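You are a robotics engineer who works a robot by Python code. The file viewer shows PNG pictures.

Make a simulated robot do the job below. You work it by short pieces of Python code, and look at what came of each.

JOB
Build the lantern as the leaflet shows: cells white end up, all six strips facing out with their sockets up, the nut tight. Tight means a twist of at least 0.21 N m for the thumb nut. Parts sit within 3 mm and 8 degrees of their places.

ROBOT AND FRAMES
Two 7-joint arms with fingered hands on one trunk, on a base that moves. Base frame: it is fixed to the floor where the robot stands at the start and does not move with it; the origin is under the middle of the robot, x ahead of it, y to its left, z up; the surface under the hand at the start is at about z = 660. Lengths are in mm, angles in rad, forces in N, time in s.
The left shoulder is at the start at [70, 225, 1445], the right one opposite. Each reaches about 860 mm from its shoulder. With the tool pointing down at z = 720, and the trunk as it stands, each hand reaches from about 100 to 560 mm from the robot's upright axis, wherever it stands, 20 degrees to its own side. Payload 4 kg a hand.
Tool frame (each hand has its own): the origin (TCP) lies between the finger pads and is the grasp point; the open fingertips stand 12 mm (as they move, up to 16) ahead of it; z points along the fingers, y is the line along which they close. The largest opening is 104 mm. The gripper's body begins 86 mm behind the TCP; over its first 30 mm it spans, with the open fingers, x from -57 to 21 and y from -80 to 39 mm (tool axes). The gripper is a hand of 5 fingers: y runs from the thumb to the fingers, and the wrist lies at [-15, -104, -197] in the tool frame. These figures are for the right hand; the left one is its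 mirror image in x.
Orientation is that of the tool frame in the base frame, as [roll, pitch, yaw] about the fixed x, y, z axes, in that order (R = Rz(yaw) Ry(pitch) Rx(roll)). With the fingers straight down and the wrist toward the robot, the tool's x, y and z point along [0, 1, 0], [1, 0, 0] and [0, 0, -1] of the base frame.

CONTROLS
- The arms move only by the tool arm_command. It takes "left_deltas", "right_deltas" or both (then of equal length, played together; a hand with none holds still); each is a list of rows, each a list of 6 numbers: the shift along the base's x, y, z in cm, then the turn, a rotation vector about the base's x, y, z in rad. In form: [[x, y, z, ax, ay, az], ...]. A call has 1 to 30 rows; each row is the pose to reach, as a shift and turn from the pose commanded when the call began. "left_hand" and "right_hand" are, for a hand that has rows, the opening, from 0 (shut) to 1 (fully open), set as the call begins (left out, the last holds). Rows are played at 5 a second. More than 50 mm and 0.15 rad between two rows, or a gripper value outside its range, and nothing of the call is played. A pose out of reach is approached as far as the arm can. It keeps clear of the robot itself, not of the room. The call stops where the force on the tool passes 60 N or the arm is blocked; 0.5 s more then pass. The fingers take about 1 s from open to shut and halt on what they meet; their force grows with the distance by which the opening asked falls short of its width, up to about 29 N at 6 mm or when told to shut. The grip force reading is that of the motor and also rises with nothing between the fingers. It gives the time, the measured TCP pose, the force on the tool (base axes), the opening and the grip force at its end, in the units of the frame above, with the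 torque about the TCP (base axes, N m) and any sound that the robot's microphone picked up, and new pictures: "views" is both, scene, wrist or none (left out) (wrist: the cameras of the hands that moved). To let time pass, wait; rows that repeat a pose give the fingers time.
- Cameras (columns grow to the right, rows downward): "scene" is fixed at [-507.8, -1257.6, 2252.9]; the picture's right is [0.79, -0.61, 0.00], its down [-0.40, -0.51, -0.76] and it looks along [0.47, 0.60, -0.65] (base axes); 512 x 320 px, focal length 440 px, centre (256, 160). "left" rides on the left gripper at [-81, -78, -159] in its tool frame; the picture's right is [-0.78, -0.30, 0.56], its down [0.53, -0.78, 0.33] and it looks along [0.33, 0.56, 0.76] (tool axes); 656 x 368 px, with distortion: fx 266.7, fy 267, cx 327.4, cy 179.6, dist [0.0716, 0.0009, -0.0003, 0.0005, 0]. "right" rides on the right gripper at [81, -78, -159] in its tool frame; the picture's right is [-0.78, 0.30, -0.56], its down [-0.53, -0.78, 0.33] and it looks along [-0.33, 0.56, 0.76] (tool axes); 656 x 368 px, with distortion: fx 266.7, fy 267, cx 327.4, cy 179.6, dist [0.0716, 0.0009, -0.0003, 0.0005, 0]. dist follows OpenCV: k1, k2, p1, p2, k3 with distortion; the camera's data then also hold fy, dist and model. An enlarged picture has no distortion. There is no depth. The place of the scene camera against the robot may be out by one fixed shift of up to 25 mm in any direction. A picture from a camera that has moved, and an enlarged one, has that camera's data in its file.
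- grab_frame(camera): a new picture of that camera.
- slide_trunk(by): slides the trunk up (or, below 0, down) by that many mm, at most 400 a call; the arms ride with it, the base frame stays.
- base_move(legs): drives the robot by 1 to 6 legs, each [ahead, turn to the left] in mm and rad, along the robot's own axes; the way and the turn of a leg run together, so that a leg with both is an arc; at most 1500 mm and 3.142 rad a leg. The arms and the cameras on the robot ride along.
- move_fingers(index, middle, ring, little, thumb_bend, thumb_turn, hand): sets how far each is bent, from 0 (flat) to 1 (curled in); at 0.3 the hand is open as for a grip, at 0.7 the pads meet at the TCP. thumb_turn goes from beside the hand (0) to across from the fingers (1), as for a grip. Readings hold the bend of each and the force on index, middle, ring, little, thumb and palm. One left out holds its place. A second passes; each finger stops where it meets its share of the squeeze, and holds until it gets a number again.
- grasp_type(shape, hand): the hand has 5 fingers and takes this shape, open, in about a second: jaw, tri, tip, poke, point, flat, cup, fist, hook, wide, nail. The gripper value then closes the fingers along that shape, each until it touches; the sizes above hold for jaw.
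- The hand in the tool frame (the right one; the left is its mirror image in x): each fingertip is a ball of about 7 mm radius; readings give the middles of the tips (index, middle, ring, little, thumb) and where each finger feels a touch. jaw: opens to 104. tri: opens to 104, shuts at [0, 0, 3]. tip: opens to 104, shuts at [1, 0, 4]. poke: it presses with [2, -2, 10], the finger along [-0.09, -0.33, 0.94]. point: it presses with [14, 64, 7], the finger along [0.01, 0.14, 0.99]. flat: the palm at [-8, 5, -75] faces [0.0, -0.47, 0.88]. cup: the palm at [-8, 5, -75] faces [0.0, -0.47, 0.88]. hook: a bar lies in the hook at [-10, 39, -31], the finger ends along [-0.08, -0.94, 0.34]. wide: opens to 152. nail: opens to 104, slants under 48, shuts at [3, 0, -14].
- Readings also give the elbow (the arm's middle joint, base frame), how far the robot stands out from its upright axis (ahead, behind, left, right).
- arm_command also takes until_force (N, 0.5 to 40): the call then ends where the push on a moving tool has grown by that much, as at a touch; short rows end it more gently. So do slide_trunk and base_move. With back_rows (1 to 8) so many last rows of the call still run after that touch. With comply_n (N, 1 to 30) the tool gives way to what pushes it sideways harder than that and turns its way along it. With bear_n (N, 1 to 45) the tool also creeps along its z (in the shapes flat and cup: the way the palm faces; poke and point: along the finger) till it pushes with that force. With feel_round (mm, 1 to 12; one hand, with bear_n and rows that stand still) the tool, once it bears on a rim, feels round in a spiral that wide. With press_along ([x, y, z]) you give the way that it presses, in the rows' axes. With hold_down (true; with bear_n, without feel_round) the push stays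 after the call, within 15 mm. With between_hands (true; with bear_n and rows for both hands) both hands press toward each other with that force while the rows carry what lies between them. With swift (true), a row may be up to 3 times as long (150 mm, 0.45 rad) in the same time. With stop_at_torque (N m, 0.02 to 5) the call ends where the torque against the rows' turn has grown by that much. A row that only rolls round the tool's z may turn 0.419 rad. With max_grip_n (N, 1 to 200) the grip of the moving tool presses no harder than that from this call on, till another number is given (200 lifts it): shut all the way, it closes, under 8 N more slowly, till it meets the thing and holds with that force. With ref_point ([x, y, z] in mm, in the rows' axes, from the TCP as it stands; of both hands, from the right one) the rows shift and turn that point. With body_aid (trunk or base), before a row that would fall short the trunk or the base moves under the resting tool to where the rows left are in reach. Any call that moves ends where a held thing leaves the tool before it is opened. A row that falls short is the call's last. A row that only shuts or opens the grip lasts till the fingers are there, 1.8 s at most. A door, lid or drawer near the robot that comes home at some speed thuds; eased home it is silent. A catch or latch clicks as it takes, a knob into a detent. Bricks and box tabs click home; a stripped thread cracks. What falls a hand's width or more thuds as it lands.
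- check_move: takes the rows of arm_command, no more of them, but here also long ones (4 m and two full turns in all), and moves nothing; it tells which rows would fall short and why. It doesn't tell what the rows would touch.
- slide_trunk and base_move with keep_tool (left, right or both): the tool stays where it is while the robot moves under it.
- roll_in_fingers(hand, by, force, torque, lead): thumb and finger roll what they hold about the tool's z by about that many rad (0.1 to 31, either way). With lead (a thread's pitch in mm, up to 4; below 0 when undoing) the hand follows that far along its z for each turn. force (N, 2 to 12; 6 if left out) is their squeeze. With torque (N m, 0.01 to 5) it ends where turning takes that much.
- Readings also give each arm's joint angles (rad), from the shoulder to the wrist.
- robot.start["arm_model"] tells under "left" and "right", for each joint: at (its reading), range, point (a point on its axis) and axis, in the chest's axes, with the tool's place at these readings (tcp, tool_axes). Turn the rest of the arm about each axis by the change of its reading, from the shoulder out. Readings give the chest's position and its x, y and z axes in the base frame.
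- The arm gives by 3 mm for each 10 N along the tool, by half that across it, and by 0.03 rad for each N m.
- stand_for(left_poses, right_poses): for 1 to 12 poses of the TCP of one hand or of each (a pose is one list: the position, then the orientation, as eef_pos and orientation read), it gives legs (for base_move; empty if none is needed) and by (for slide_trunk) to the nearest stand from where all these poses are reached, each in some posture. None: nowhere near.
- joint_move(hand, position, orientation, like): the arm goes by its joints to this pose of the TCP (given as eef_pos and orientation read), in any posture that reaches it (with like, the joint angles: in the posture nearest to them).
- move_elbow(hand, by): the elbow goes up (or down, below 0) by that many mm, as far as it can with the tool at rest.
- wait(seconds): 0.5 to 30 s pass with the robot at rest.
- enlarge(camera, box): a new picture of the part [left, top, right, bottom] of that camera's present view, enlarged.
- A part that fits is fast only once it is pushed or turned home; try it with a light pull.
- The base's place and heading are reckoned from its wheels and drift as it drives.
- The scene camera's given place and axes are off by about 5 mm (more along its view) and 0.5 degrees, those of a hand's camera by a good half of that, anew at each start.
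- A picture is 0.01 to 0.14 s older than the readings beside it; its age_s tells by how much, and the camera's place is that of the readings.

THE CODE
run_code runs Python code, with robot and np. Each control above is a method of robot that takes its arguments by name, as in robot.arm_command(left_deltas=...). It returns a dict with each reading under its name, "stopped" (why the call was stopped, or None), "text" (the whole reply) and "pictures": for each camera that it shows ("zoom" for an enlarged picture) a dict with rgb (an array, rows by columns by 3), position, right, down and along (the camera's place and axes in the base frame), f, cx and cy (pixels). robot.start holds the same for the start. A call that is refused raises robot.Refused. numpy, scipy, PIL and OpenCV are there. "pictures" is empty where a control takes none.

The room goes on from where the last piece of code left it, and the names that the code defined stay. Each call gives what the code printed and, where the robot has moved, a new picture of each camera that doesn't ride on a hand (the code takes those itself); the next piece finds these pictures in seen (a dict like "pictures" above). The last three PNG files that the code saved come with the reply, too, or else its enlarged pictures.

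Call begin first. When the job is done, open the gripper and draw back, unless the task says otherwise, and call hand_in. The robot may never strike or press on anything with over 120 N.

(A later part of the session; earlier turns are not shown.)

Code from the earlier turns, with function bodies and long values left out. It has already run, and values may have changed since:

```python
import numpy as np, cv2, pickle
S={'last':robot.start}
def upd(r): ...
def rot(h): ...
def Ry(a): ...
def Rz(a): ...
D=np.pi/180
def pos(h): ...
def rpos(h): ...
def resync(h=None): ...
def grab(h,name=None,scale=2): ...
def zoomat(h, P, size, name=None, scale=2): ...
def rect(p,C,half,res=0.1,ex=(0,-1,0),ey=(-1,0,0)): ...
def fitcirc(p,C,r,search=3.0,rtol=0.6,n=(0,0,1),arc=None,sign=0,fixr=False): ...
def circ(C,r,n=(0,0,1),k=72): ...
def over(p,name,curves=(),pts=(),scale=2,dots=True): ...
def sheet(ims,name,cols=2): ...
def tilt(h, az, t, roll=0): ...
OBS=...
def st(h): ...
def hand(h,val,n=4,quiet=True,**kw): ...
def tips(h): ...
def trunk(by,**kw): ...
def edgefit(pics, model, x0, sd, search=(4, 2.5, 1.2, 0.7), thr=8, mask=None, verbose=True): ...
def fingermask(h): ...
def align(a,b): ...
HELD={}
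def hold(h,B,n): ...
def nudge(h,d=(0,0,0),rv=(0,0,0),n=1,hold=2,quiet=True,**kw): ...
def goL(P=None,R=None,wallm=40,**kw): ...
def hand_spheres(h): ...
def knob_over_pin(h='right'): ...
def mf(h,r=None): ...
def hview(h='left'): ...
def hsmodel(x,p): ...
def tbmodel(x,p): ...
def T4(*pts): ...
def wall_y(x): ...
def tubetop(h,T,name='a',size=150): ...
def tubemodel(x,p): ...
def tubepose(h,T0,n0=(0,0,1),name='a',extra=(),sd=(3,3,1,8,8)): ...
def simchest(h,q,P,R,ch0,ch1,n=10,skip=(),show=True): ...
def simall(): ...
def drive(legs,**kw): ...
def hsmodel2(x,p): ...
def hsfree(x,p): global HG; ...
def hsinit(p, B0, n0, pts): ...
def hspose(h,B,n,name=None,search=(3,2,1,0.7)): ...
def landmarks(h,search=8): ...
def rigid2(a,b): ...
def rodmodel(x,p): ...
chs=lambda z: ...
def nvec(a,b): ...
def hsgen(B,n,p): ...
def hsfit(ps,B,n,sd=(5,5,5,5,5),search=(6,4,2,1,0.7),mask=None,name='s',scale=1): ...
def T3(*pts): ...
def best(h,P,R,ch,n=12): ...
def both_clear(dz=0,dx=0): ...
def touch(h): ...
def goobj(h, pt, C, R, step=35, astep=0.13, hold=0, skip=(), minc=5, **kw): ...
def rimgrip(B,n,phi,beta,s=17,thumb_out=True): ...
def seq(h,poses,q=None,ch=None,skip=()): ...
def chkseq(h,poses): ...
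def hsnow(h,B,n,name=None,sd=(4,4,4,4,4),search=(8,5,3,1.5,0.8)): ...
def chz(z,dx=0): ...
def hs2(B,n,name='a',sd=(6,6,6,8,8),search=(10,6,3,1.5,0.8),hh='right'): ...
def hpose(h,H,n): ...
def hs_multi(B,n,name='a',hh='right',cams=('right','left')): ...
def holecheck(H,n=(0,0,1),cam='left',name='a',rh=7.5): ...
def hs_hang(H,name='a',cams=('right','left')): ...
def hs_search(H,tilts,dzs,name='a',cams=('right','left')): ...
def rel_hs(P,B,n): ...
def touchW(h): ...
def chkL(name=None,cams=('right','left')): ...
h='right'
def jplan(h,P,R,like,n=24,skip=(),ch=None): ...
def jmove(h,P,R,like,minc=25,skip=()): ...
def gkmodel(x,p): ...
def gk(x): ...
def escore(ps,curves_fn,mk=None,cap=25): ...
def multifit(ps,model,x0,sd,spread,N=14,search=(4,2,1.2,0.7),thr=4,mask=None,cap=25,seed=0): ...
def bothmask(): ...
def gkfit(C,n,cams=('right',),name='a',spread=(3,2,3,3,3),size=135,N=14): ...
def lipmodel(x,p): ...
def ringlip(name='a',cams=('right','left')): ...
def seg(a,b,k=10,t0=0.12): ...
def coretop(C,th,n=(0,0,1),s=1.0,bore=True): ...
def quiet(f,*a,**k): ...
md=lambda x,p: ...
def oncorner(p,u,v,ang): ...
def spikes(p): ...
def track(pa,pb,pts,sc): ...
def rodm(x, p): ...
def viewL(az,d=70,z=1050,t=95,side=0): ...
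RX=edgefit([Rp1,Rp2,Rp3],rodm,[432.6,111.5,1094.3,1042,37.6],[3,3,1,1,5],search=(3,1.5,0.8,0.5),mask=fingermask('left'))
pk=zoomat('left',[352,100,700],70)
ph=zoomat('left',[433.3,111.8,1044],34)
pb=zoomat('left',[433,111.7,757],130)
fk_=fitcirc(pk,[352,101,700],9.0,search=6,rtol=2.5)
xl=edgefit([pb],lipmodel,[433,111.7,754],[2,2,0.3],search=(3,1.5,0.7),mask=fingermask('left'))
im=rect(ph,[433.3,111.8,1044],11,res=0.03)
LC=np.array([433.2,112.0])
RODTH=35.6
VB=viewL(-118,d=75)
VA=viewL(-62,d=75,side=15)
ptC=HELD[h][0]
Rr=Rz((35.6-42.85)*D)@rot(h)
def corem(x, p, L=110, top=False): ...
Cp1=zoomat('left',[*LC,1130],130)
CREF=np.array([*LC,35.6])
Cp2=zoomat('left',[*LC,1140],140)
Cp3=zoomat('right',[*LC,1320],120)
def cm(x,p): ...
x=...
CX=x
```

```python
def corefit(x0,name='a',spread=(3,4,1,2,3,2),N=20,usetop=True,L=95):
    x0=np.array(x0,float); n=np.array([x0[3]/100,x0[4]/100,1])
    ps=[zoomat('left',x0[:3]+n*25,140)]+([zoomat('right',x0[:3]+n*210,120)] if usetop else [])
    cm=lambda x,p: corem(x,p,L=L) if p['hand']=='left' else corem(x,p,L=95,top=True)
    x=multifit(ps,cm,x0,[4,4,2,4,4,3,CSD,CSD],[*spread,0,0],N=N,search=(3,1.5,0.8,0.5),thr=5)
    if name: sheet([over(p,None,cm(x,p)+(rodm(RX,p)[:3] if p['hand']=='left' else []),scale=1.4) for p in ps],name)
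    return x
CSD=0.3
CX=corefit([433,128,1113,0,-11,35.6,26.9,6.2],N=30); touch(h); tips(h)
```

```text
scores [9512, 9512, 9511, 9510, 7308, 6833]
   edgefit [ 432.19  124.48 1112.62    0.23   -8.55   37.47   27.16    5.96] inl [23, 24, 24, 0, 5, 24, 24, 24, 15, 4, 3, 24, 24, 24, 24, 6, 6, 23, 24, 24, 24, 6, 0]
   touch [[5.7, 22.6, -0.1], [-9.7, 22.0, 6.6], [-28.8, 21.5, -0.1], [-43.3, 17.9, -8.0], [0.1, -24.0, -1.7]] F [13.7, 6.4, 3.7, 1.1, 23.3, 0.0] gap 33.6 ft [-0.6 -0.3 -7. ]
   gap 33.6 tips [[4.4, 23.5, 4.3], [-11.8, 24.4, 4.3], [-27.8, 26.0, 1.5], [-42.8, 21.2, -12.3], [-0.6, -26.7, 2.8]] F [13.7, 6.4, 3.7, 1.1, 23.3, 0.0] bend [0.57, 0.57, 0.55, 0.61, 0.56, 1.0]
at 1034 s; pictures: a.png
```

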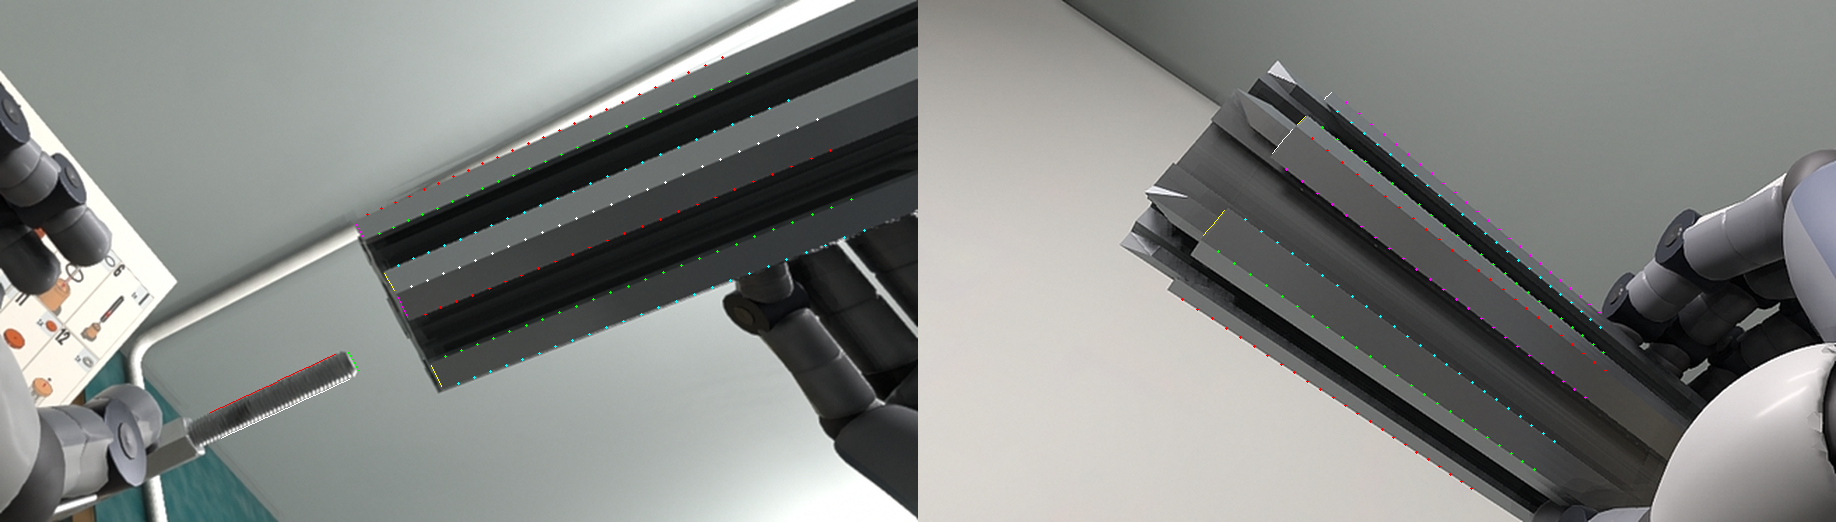

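```python
CSD=0.02; CSH=(27.16,5.96)
def corefix(x,target,th=None,**kw):
    n=np.array([x[3]/100,x[4]/100,1]); n/=np.linalg.norm(n); hold(h,x[:3],n)
    R=Rz(((RODTH if th is None else th)-x[5])*D)@align(n,(0,0,1))@rot(h)
    return goobj(h,HELD[h][0],target,R,skip=('rod','cells'),**kw)
RX0=np.array([433.3,111.9])
corefix(CX,[*RX0,1103],step=6,astep=0.025,hold=2)
CX=corefit([*RX0,1103,0,0,RODTH,*CSH],spread=(1.5,1.5,1,1,1.5,1),N=8); touch(h); st(h)
p=zoomat('left',[*RX0,1070],80); rx=edgefit([p],lambda x,p: rodm(np.r_[x,RX[3:]],p)[:3],RX[:3],[1,1,1],search=(1.5,0.8,0.5))
```

```text
scores [10727, 10725, 10725, 10724, 10723, 6821]
   edgefit [ 432.1   112.68 1103.      0.14   -1.07   35.54   27.04    5.95] inl [24, 24, 24, 0, 0, 24, 24, 24, 10, 0, 0, 24, 24, 24, 6, 6, 24, 24, 24, 6, 6, 23, 24, 24, 20, 6, 2]
   touch [[4.9, 23.5, 0.1], [-9.8, 21.9, 5.6], [-27.9, 20.7, 0.3], [-43.0, 18.2, -8.1], [-0.7, -23.7, -0.7]] F [14.0, 6.4, 3.5, 0.9, 23.4, 0.0] gap 33.6 ft [ 0.18 -0.3  -6.72]
    right q [-0.1  -0.05 -0.7   2.09 -0.45 -0.54  1.79] elbow [19.0, -194.5, 1112.8] out [502.0, 270.0, 372.0, 308.0] chest [-27.8, -0.7, 1440.0]
   edgefit [ 434.6   111.05 1093.27] inl [18, 9, 10]
at 1035 s; pictures: scene, a.png
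```

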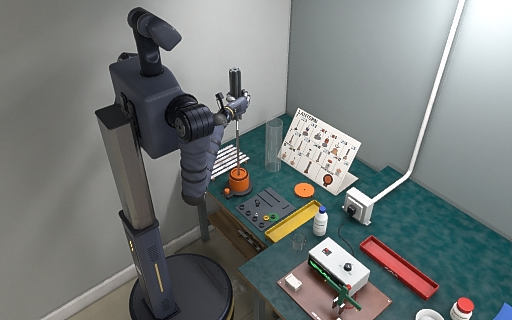

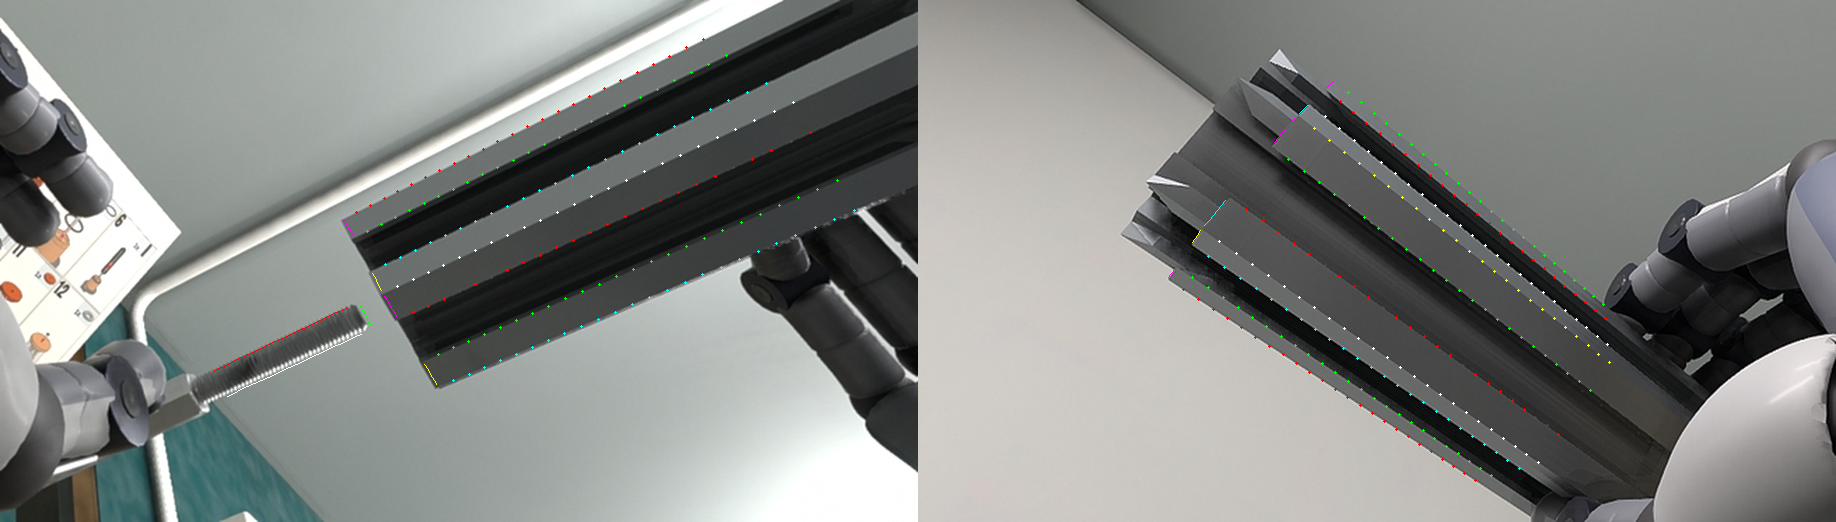

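```python
import inspect
import os
print(CX, CSH, CREF, RX, RX0, RODTH)
x=corefit(CX,'a'); print(np.round(x,2))
grab('left','b'); grab('right','c')
st('left'); st('right')
```

```text
[ 432.1   112.68 1103.      0.14   -1.07   35.54   27.04    5.95] (27.16, 5.96) [433.2 112.   35.6] [ 433.35  111.75 1094.52 1044.02   35.08] [433.3 111.9] 35.6
   scores [10719, 10718, 10718, 8054, 7977, 7275]
   edgefit [ 432.09  112.66 1102.97    0.12   -1.07   35.56   27.03    5.95] inl [24, 24, 24, 0, 0, 24, 24, 24, 11, 0, 0, 24, 24, 24, 6, 6, 24, 24, 24, 6, 6, 23, 24, 24, 20, 6, 0]
[ 432.09  112.66 1102.97    0.12   -1.07   35.56   27.03    5.95]
    left q [-0.38  0.08  0.18  1.64  2.2  -0.7  -0.5 ] elbow [-62.9, 254.7, 1127.6] out [502.0, 270.0, 372.0, 308.0] chest [-27.8, -0.7, 1440.0]
    right q [-0.1  -0.05 -0.7   2.09 -0.45 -0.54  1.79] elbow [19.0, -194.5, 1112.8] out [502.0, 270.0, 372.0, 308.0] chest [-27.8, -0.7, 1440.0]
at 1035 s; pictures: a.png, b.png, c.png
```

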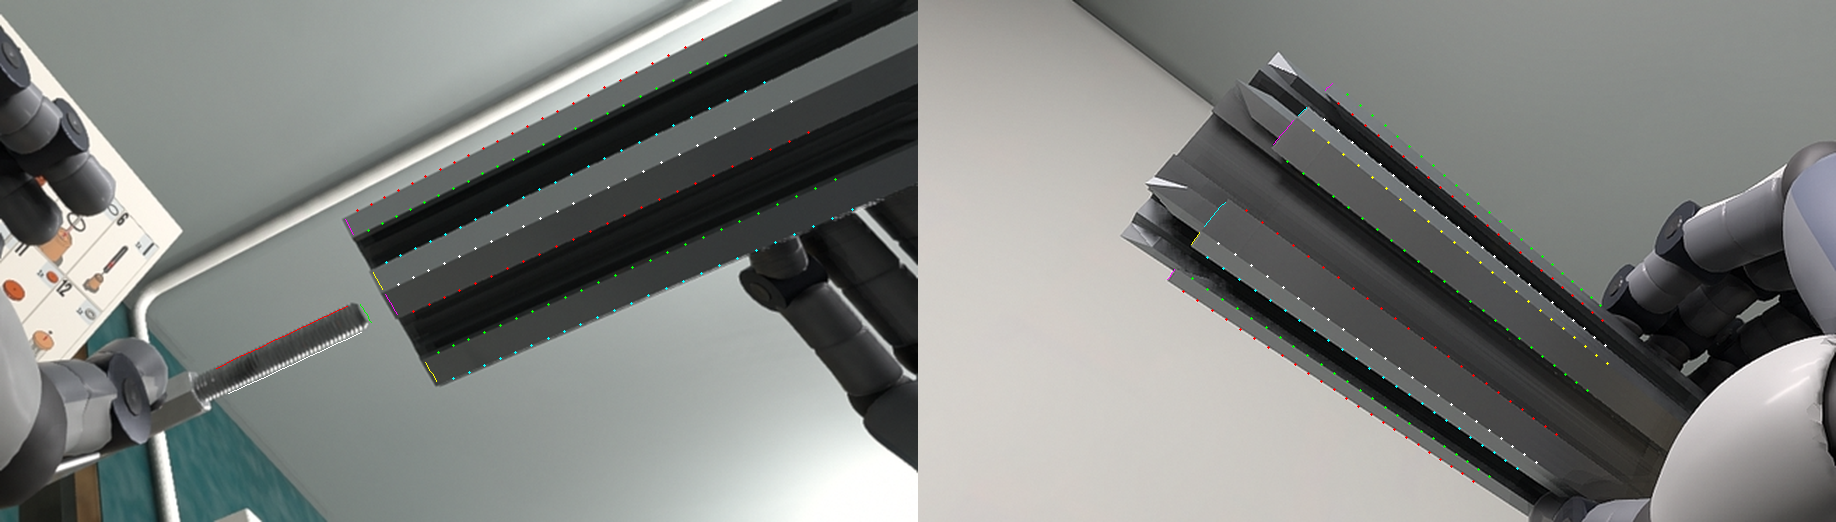

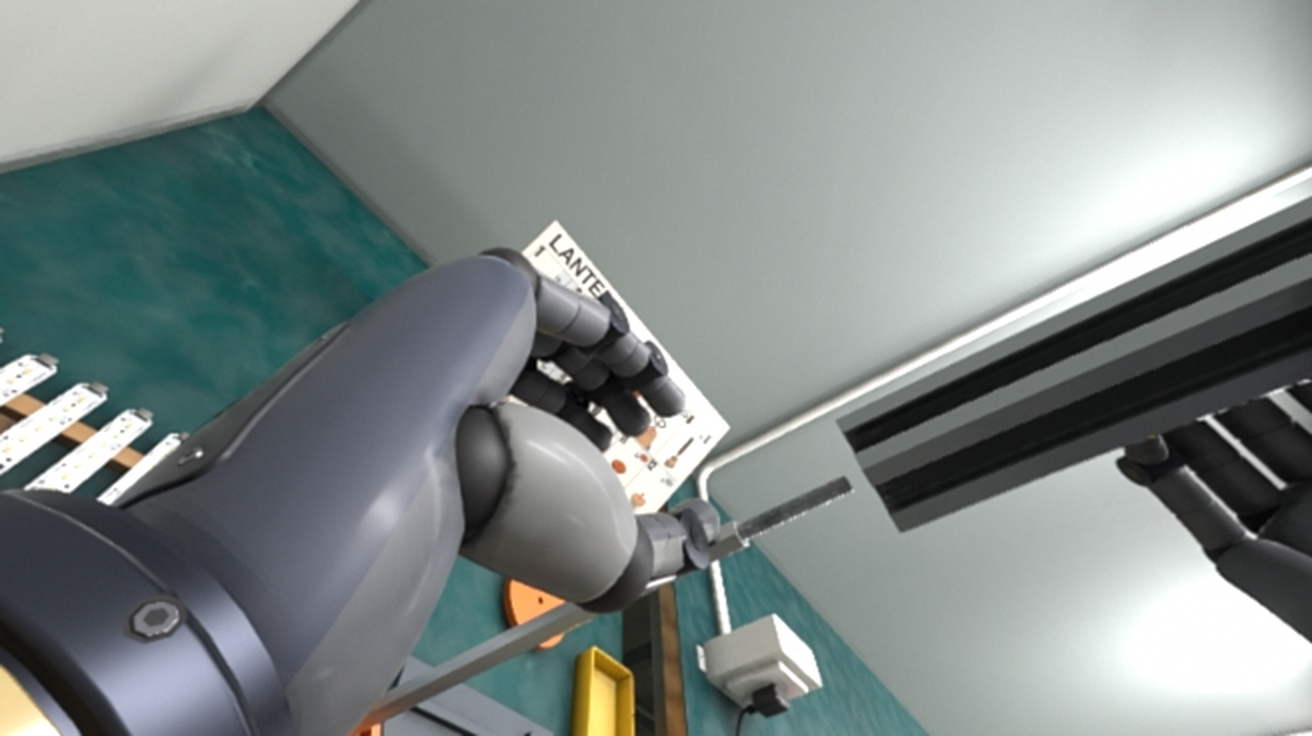

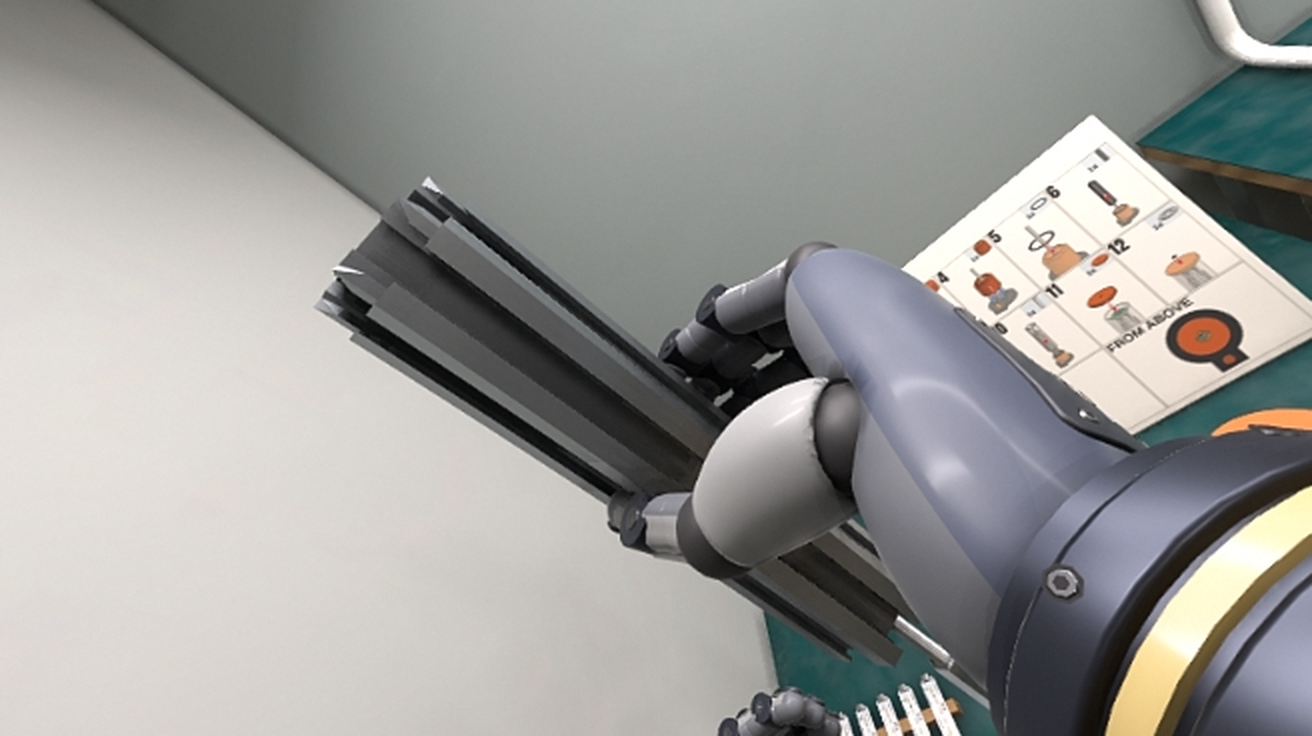

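```python
h='right'
TG=np.array([433.9,112.2])
r=corefix(x,[*TG,1099],hold=2)
CX=corefit(np.r_[TG,1099,0,0,RODTH,CSH],'a'); print(np.round(CX,2)); print(mf(h))
```

```text
scores [10569, 10568, 10568, 8079, 8012, 7878]
   edgefit [ 434.16  112.03 1098.95    0.1     0.35   35.49   27.07    5.95] inl [24, 24, 24, 0, 0, 24, 24, 24, 11, 0, 0, 24, 24, 24, 6, 6, 24, 24, 24, 6, 6, 23, 24, 24, 22, 6, 1]
[ 434.16  112.03 1098.95    0.1     0.35   35.49   27.07    5.95]
[-0.12  0.06 -6.3 ]
at 1036 s; pictures: scene, a.png
```

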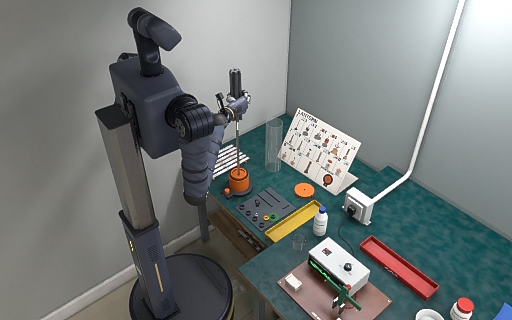

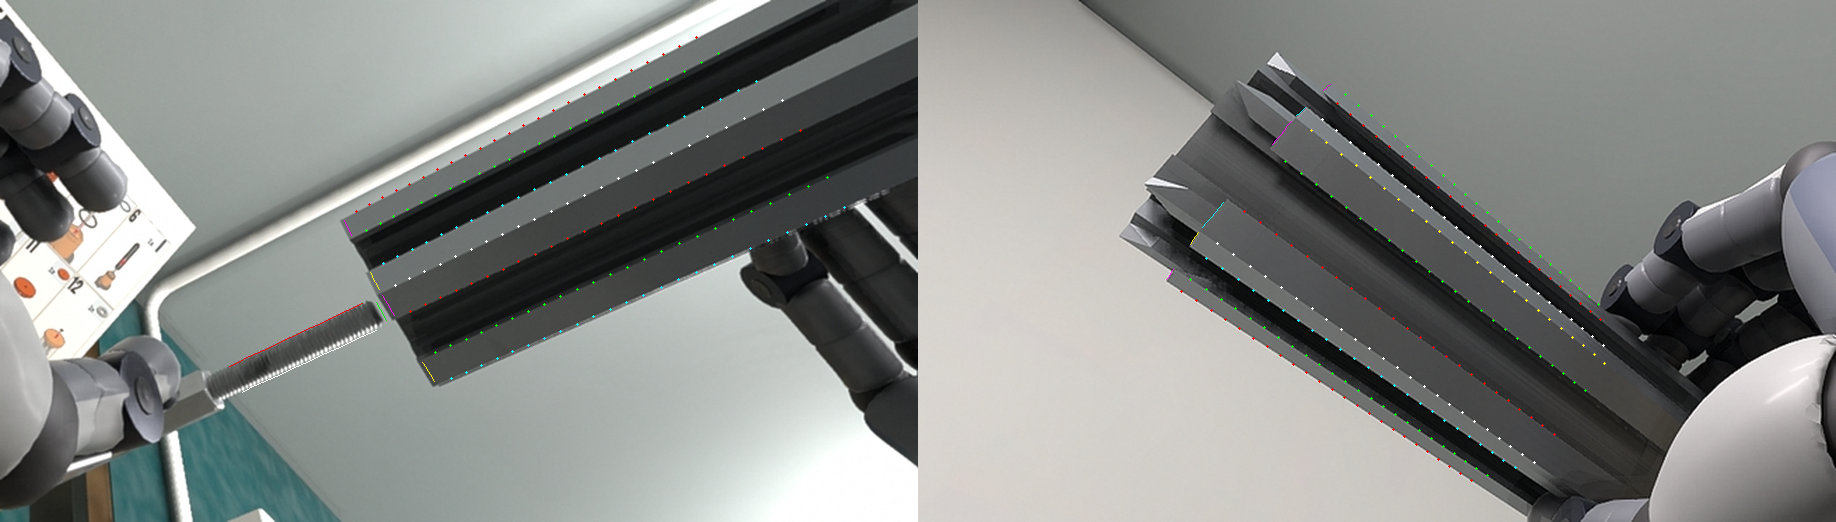

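```python
r=nudge(h,(0,0,-14),n=7,hold=0,until_force=2.5); print(r['stopped'],mf(h),rpos(h))
if not r['stopped']:
    r=nudge(h,(0,0,-35),n=7,hold=0,until_force=2.5); print(r['stopped'],mf(h),rpos(h))
resync(h) if r['stopped'] else None
zf=1099-(1236-rpos(h)[2]); print(pos(h),zf, rpos('left'), S['last']['chest position'])
grab('left','b');
```

```text
None [-0.2  0.6 -6. ] [ 433.1  108.5 1222.2]
None [ 0.1  0.2 -6.8] [ 431.7  108.9 1188.5]
[ 433.26  108.91 1187.92] 1051.5 [ 410.3  184.2 1050.1] [-28.7, -0.5, 1440.5]
at 1040 s; pictures: scene, b.png
```

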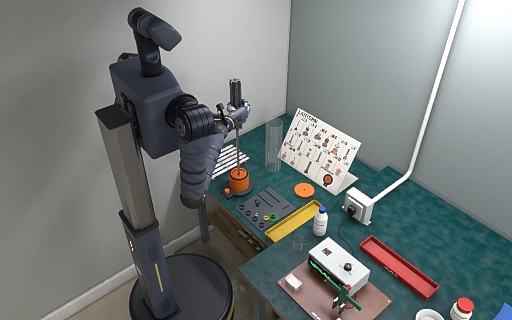

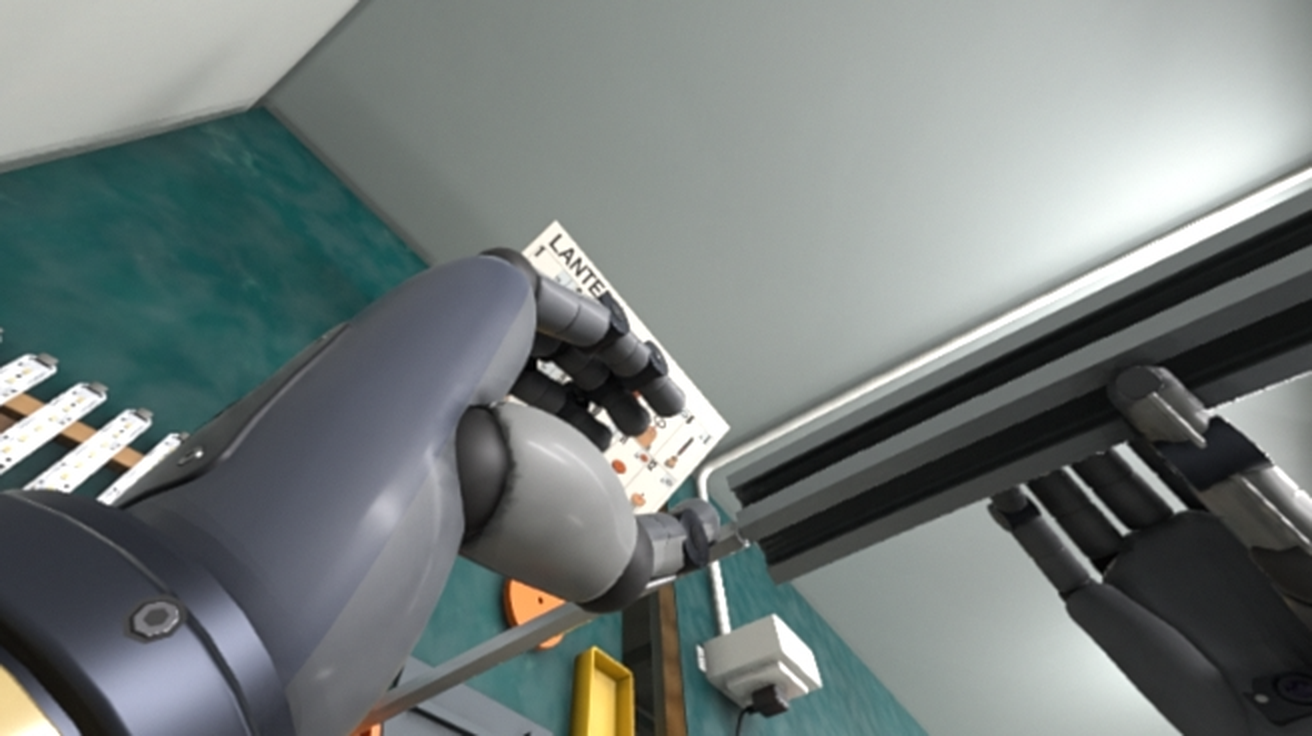

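```python
nudge('left',(0,0,-22),n=2,hold=2)
CX=corefit(np.r_[TG,1050.5,0,0,RODTH,CSH],'a'); print(np.round(CX,2)); print(mf(h), rpos(h), pos(h))
p=zoomat('left',np.r_[TG,1040],70)
sheet([over(p,None,corem(CX,p)+rodm(RX,p),scale=2), over(p,None,[],scale=2)],'b')
```

```text
scores [11143, 11142, 11140, 11132, 8445, 7417]
   edgefit [ 432.04  110.93 1049.86    0.74    0.8    35.72   27.      5.94] inl [24, 24, 24, 6, 6, 24, 24, 23, 2, 5, 6, 24, 24, 24, 6, 6, 24, 24, 24, 6, 6, 22, 24, 24, 24, 6, 0]
[ 432.04  110.93 1049.86    0.74    0.8    35.72   27.      5.94]
[-0.27  0.27 -6.25] [ 431.8  108.9 1189. ] [ 433.26  108.91 1187.92]
at 1041 s; pictures: scene, a.png
```

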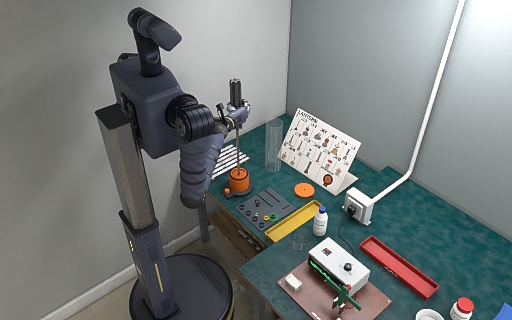

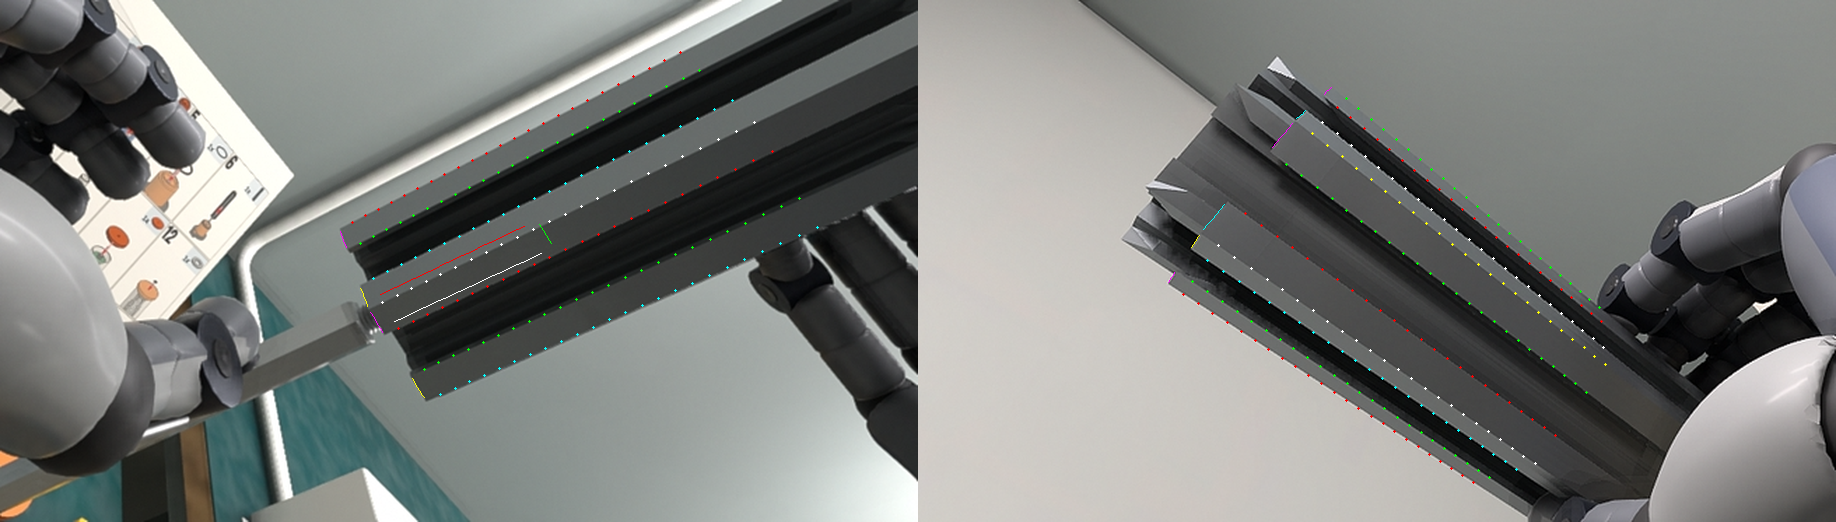

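```python
p=zoomat('left',np.r_[TG,1035],70)
sheet([over(p,None,corem(CX,p)+rodm(RX,p),scale=1.4), over(p,None,[],scale=1.4)],'c')
```

```text
at 1041 s; pictures: c.png
```

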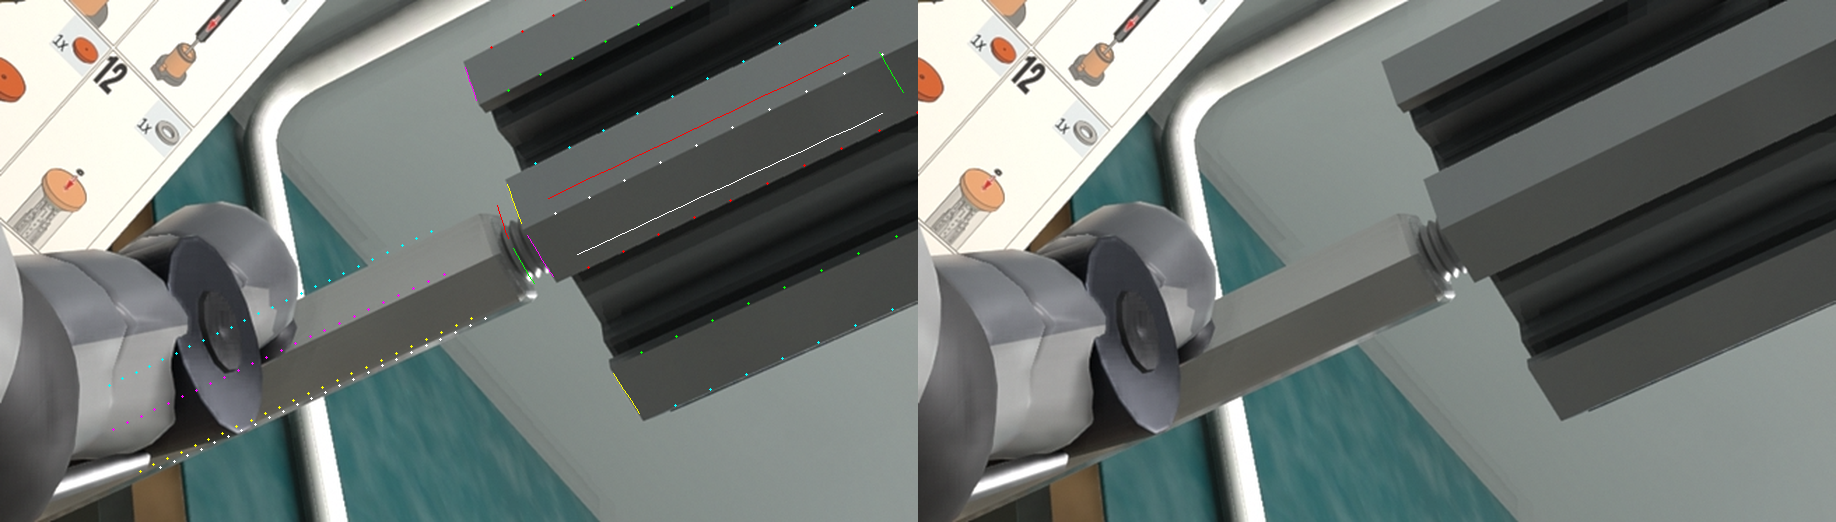

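```python
r=corefix(CX,[*TG,1047],hold=2)
CX=corefit(np.r_[TG,1047,0,0,RODTH,CSH],None); print(np.round(CX,2)); print(mf(h), rpos(h), pos(h))
if np.linalg.norm(CX[:2]-TG)>0.7:
    r=corefix(CX,[*TG,1046],hold=2)
    CX=corefit(np.r_[TG,1046,0,0,RODTH,CSH],None); print(np.round(CX,2)); print(mf(h), rpos(h), pos(h))
z0=rpos(h)[2]
r=nudge(h,(0,0,-14),n=9,hold=0,until_force=3); print(r['stopped'],mf(h),rpos(h),rpos(h)[2]-z0, r[h+'_ft_torque'] if h+'_ft_torque' in r else '')
p=zoomat('left',np.r_[TG,1035],70,'c')
```

```text
scores [10608, 10608, 10607, 8106, 7380, 6962]
   edgefit [ 433.18  112.47 1046.87    0.55   -0.16   35.79   27.01    5.94] inl [24, 24, 24, 0, 0, 24, 24, 24, 0, 0, 0, 24, 24, 24, 6, 6, 24, 24, 24, 5, 6, 22, 24, 24, 24, 6, 0]
[ 433.18  112.47 1046.87    0.55   -0.16   35.79   27.01    5.94]
[-0.22  0.   -6.39] [ 432.4  109.7 1185.5] [ 433.88  109.15 1185.1 ]
   scores [10573, 10571, 10571, 10531, 7751, 7698]
   edgefit [ 435.07  113.05 1046.06   -0.7    -0.45   35.73   27.02    5.95] inl [24, 24, 24, 0, 0, 24, 24, 24, 14, 0, 0, 24, 24, 24, 6, 6, 24, 24, 24, 6, 6, 23, 24, 24, 24, 6, 3]
[ 435.07  113.05 1046.06   -0.7    -0.45   35.73   27.02    5.95]
[ 0.19  0.26 -6.28] [ 432.9  109.4 1184.3] [ 433.71  109.14 1184.25]
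None [-0.3  0.  -6.3] [ 433.1  108.7 1169.7] -14.599999999999909
at 1045 s; pictures: scene, c.png
```

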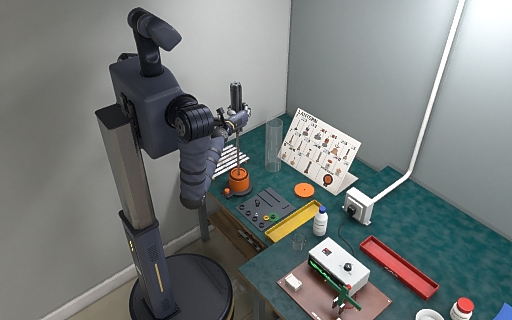

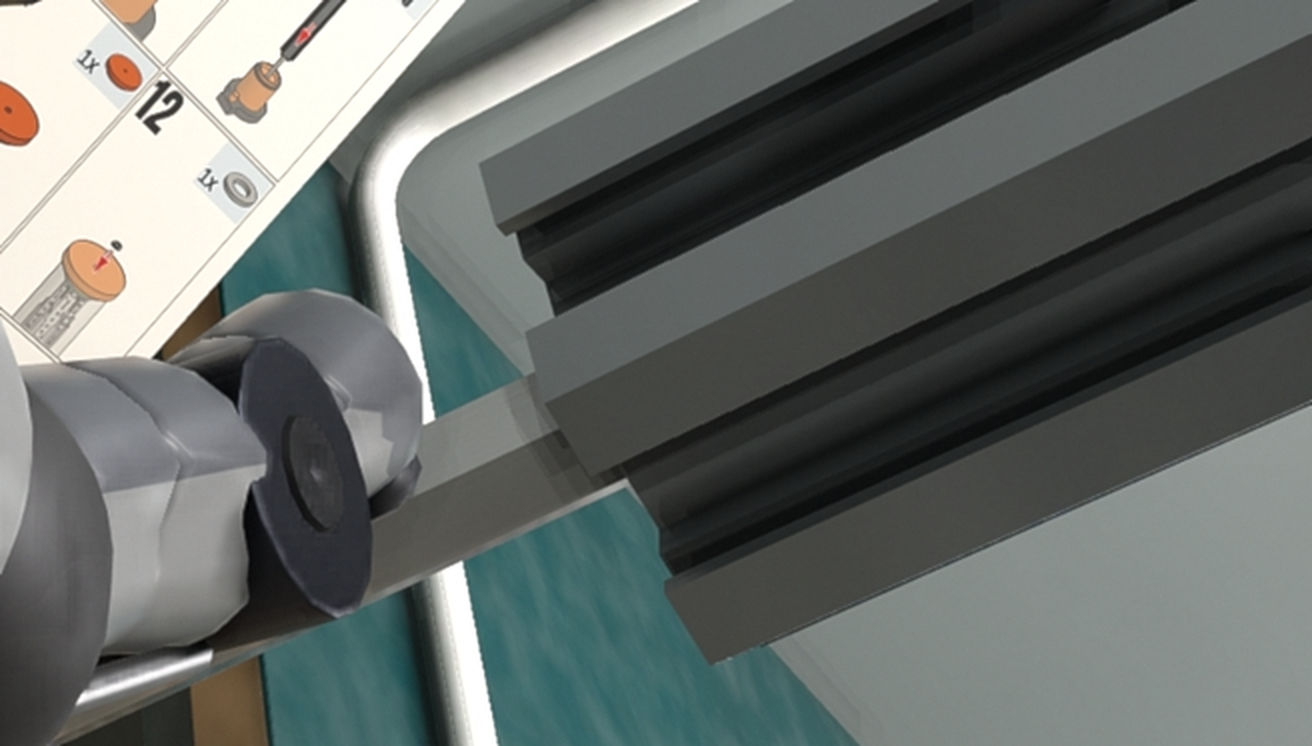

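```python
r=nudge(h,(0,0,-35),n=7,hold=0,until_force=3); print(r['stopped'],mf(h),rpos(h))
print(pos('left'))
P,R=viewL(-62,d=110,side=15,z=1150)
goL(P,R)
print(mf(h), rpos(h)); st('right'); st('left')
for z in (1080,1020,960,900):
    print(z, robot.check_move(right_deltas=[[0,0,(z-pos(h)[2])/10,0,0,0]])['text'][:200])
```

```text
None [-0.8 -0.2 -6.7] [ 432.9  109.1 1135.3]
[ 411.15  184.98 1028.04]
left pos [ 396.1  215.7 1152.4] rpy [  0.4  85.  -61.2] F [0.3, -1.0, -0.4] T [-0.03, 0.04, -0.01] gap 32.3 ff [0.0, 0.0, 0.0, 0.0, 0.0, 0.1]
    elbow [-96.6, 321.4, 1156.7] pred [ -95.  317. 1153.] q [-0.52  0.28  0.18  2.    2.17 -0.48 -0.21] {}
[-1.3 -0.8 -7. ] [ 432.6  109.3 1134.8]
    right q [-0.17 -0.03 -0.64  1.81 -0.89 -0.21  2.23] elbow [-0.5, -204.2, 1112.9] out [504.0, 270.0, 397.0, 308.0] chest [-27.8, 0.2, 1438.5]
    left q [-0.52  0.28  0.18  2.    2.17 -0.48 -0.21] elbow [-96.6, 321.4, 1156.7] out [504.0, 270.0, 397.0, 308.0] chest [-27.8, 0.2, 1438.5]
1080 right hand would fall short: row 1 (row 1: joint 7 at its end (1 is at the shoulder); short by 7.0 mm and 0.0 rad; another posture of the arm reaches the last pose; with body_aid the robot looks for a
1020 right hand would fall short: row 1 (row 1: the arm would meet the robot's body; short by 79.0 mm and 0.0 rad; another posture of the arm reaches the last pose; with body_aid the robot looks for a plac
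960 right hand would fall short: row 1 (row 1: the arm would meet the robot's body; short by 139.0 mm and 0.0 rad; another posture of the arm reaches the last pose; with body_aid the robot looks for a pla
900 right hand would fall short: row 1 (row 1: the arm would meet the robot's body; short by 200.0 mm and 0.0 rad; another posture of the arm reaches the last pose; with body_aid the robot looks for a pla
at 1048 s; pictures: scene
```

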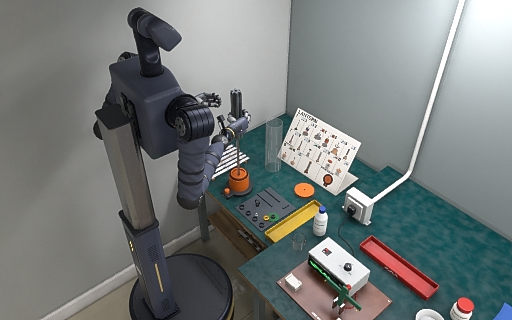

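```python
def ease(h,k=0.6,lim=1.5):
    f=mf(h); d=np.clip(np.r_[f[:2]*k,0],-lim,lim)
    if np.linalg.norm(f[:2])>0.7:
        nudge(h,d,n=1,hold=2); print('   ease',np.round(d,1),'->',mf(h),rpos(h))
hand(h,None,3) if False else None
ease(h)
for i in range(3):
    r=trunk(-60,until_force=3)
    r2=upd(robot.wait(seconds=0.5)); print(r['stopped'],mf(h),rpos(h),pos(h))
    if r['stopped']: break
    ease(h)
```

```text
ease [-0.8 -0.5  0. ] -> [-0.39 -0.32 -6.25] [ 431.6  108.8 1135. ]
left pos [ 395.8  216.5 1091.5] rpy [  1.5  84.9 -60. ] F [0.4, 0.5, 0.3] T [0.0, 0.01, 0.02] gap 32.3 ff [0.0, 0.0, 0.0, 0.0, 0.1, 0.0]
right pos [ 431.8  109.2 1075. ] rpy [145.4 -84.7  98.3] F [0.5, 0.1, -6.6] T [-0.05, 0.0, 0.0] gap 33.3 ff [14.2, 8.5, 3.4, 1.4, 26.3, 0.1]
   chest [-28.4, 1.3, 1378.8] [-875.0, 65.0]
None [ 0.16 -0.77 -6.35] [ 431.6  109.2 1075.2] [ 432.52  108.7  1075.15]
   ease [ 0.1 -0.5  0. ] -> [ 0.31  0.09 -6.06] [ 431.6  108.7 1074.9]
left pos [ 395.5  216.3 1031.5] rpy [  1.3  84.9 -60.2] F [0.4, -0.4, 0.5] T [-0.02, 0.03, -0.01] gap 32.3 ff [0.0, 0.0, 0.0, 0.0, 0.0, 0.0]
right pos [ 432.   108.7 1014.5] rpy [143.  -84.7 100.8] F [0.0, 0.9, -6.4] T [-0.03, 0.0, -0.01] gap 33.3 ff [14.7, 7.4, 3.2, 1.4, 26.5, 0.0]
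   chest [-27.4, 0.2, 1322.3] [-815.0, 125.0]
None [-0.45  0.27 -6.48] [ 432.   108.7 1014.4] [ 432.43  108.35 1015.04]
left pos [395.1 217.4 973.2] rpy [ -0.6  85.  -62.2] F [1.3, 0.2, -0.6] T [-0.01, 0.0, 0.04] gap 32.3 ff [0.0, 0.0, 0.0, 0.0, 0.0, 0.0]
right pos [432.9 109.3 956.5] rpy [144.3 -84.7  99.4] F [-0.1, 1.1, -6.7] T [-0.04, -0.04, -0.02] gap 33.3 ff [15.0, 7.6, 3.1, 1.8, 27.1, 0.0]
   STOPPED: the force on the tool changed by as much as was asked; the commanded pose is now the measured one
   chest [-28.0, 0.8, 1263.3] [-758.0, 182.0]
the force on the tool changed by as much as was asked; the commanded pose is now the measured one [ 0.27  0.36 -7.27] [432.9 109.3 956.6] [432.43 108.35 956.5 ]
at 1064 s; pictures: scene
```

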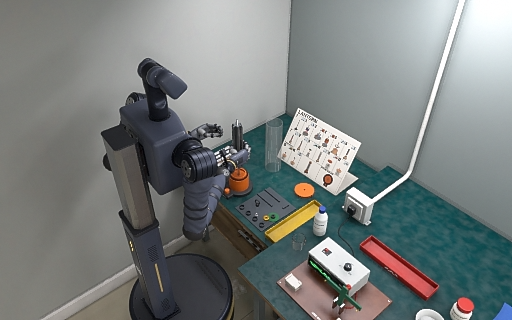

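```python
resync(h); resync('left')
grab('left','b'); grab('right','c'); print(mf(h))
```

```text
[ 0.27  0.36 -7.27]
at 1064 s; pictures: b.png, c.png
```

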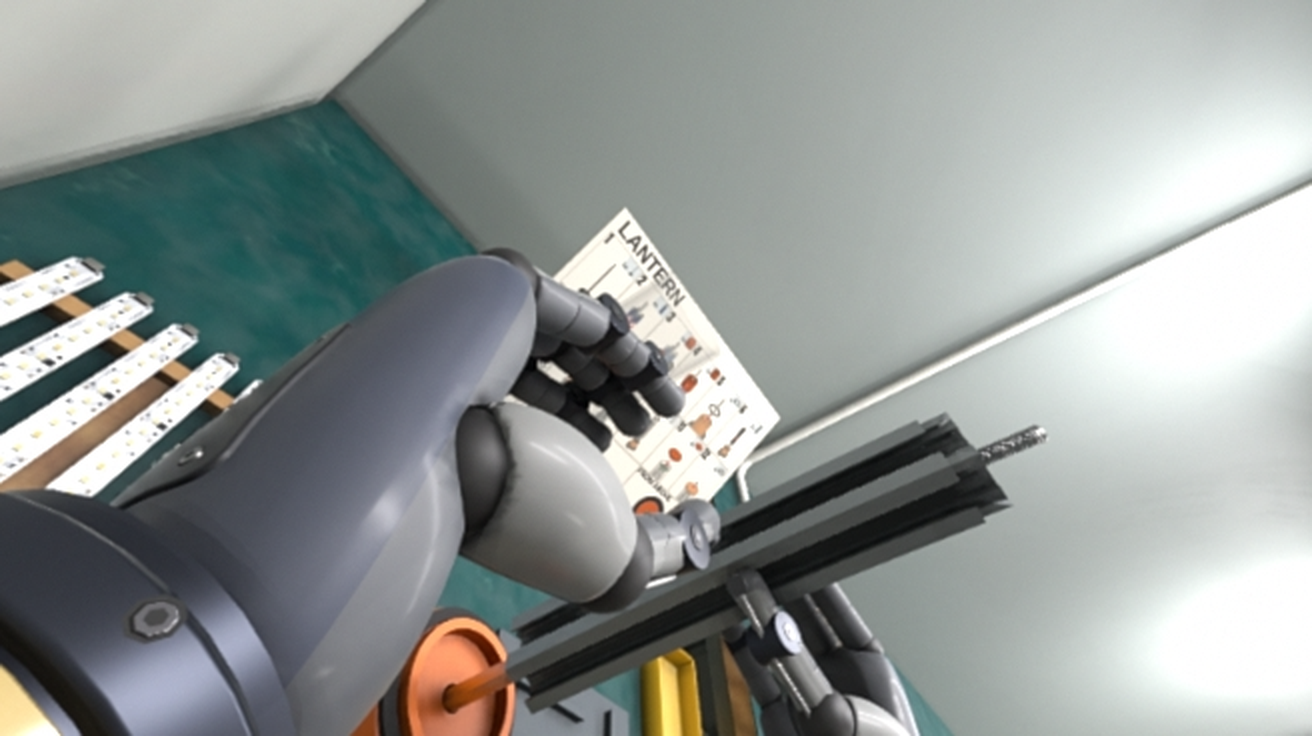

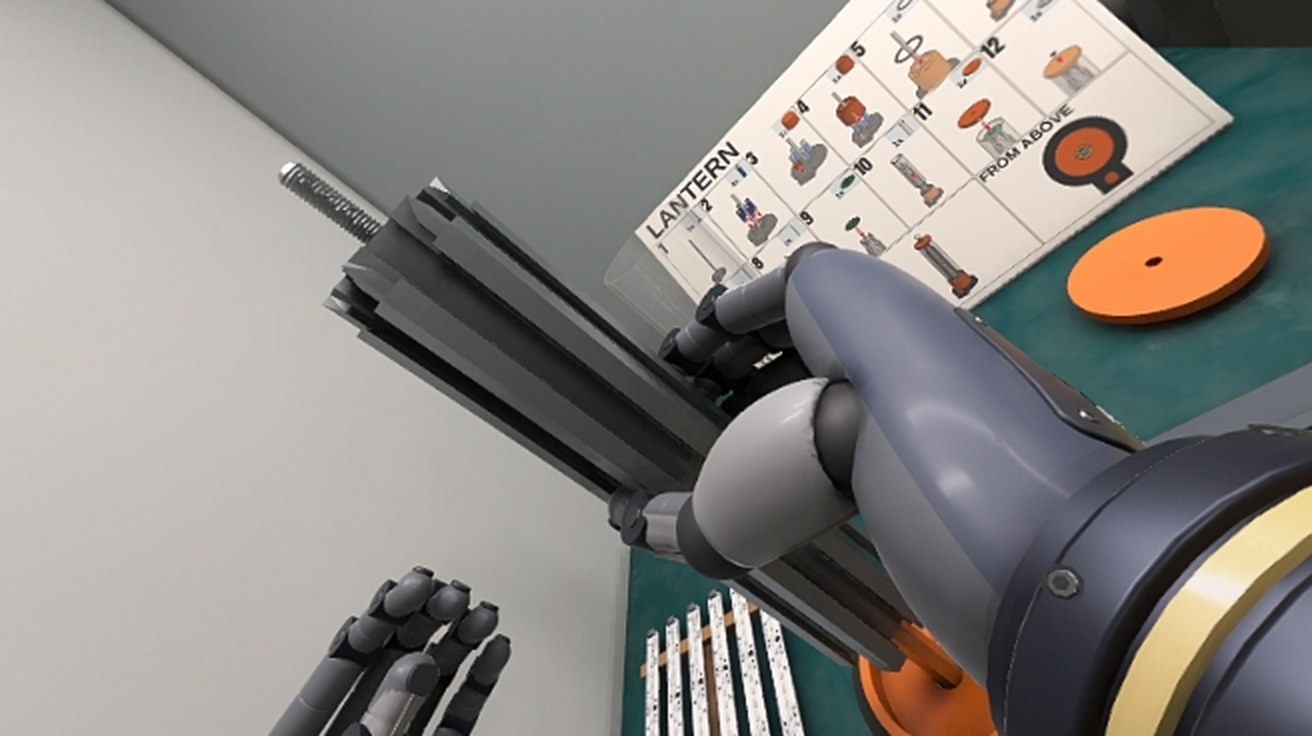

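```python
r=trunk(-52,until_force=5)
r2=upd(robot.wait(seconds=0.5)); print(r['stopped'],mf(h),rpos(h),pos(h))
if not r['stopped']:
    ease(h)
    r=nudge(h,(0,0,-20),n=12,hold=0,until_force=5); print(r['stopped'],mf(h),rpos(h))
    r2=upd(robot.wait(seconds=0.5)); print(mf(h),rpos(h))
grab('left','b');
```

```text
left pos [396.1 217.4 922. ] rpy [  0.6  85.  -61.1] F [0.3, 0.9, 0.5] T [-0.01, -0.02, 0.03] gap 32.3 ff [0.0, 0.0, 0.0, 0.0, 0.0, 0.1]
right pos [432.9 107.6 903.2] rpy [144.4 -84.6  99.4] F [-0.2, 0.5, -7.6] T [-0.08, -0.02, -0.02] gap 33.3 ff [13.8, 8.4, 2.9, 2.4, 27.0, 0.0]
   chest [-28.1, 0.5, 1209.2] [-706.0, 234.0]
None [ 0.11  1.36 -6.62] [432.9 107.6 903.4] [432.9  108.45 903.9 ]
   ease [0.1 0.8 0. ] -> [ 0.36 -0.7  -6.22] [432.9 108.1 902.9]
STOPPED stopped in row 10 (right hand): the force on the tool changed by as much as was asked; the commanded pose now lies on the row's line, as far along as the tool got
stopped in row 10 (right hand): the force on the tool changed by as much as was asked; the commanded pose now lies on the row's line, as far along as the tool got [ 2.8  0.9 -2. ] [431.7 107.8 893.7]
[ 1.27  0.98 -2.53] [431.7 107.8 893.7]
at 1072 s; pictures: scene, b.png
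```

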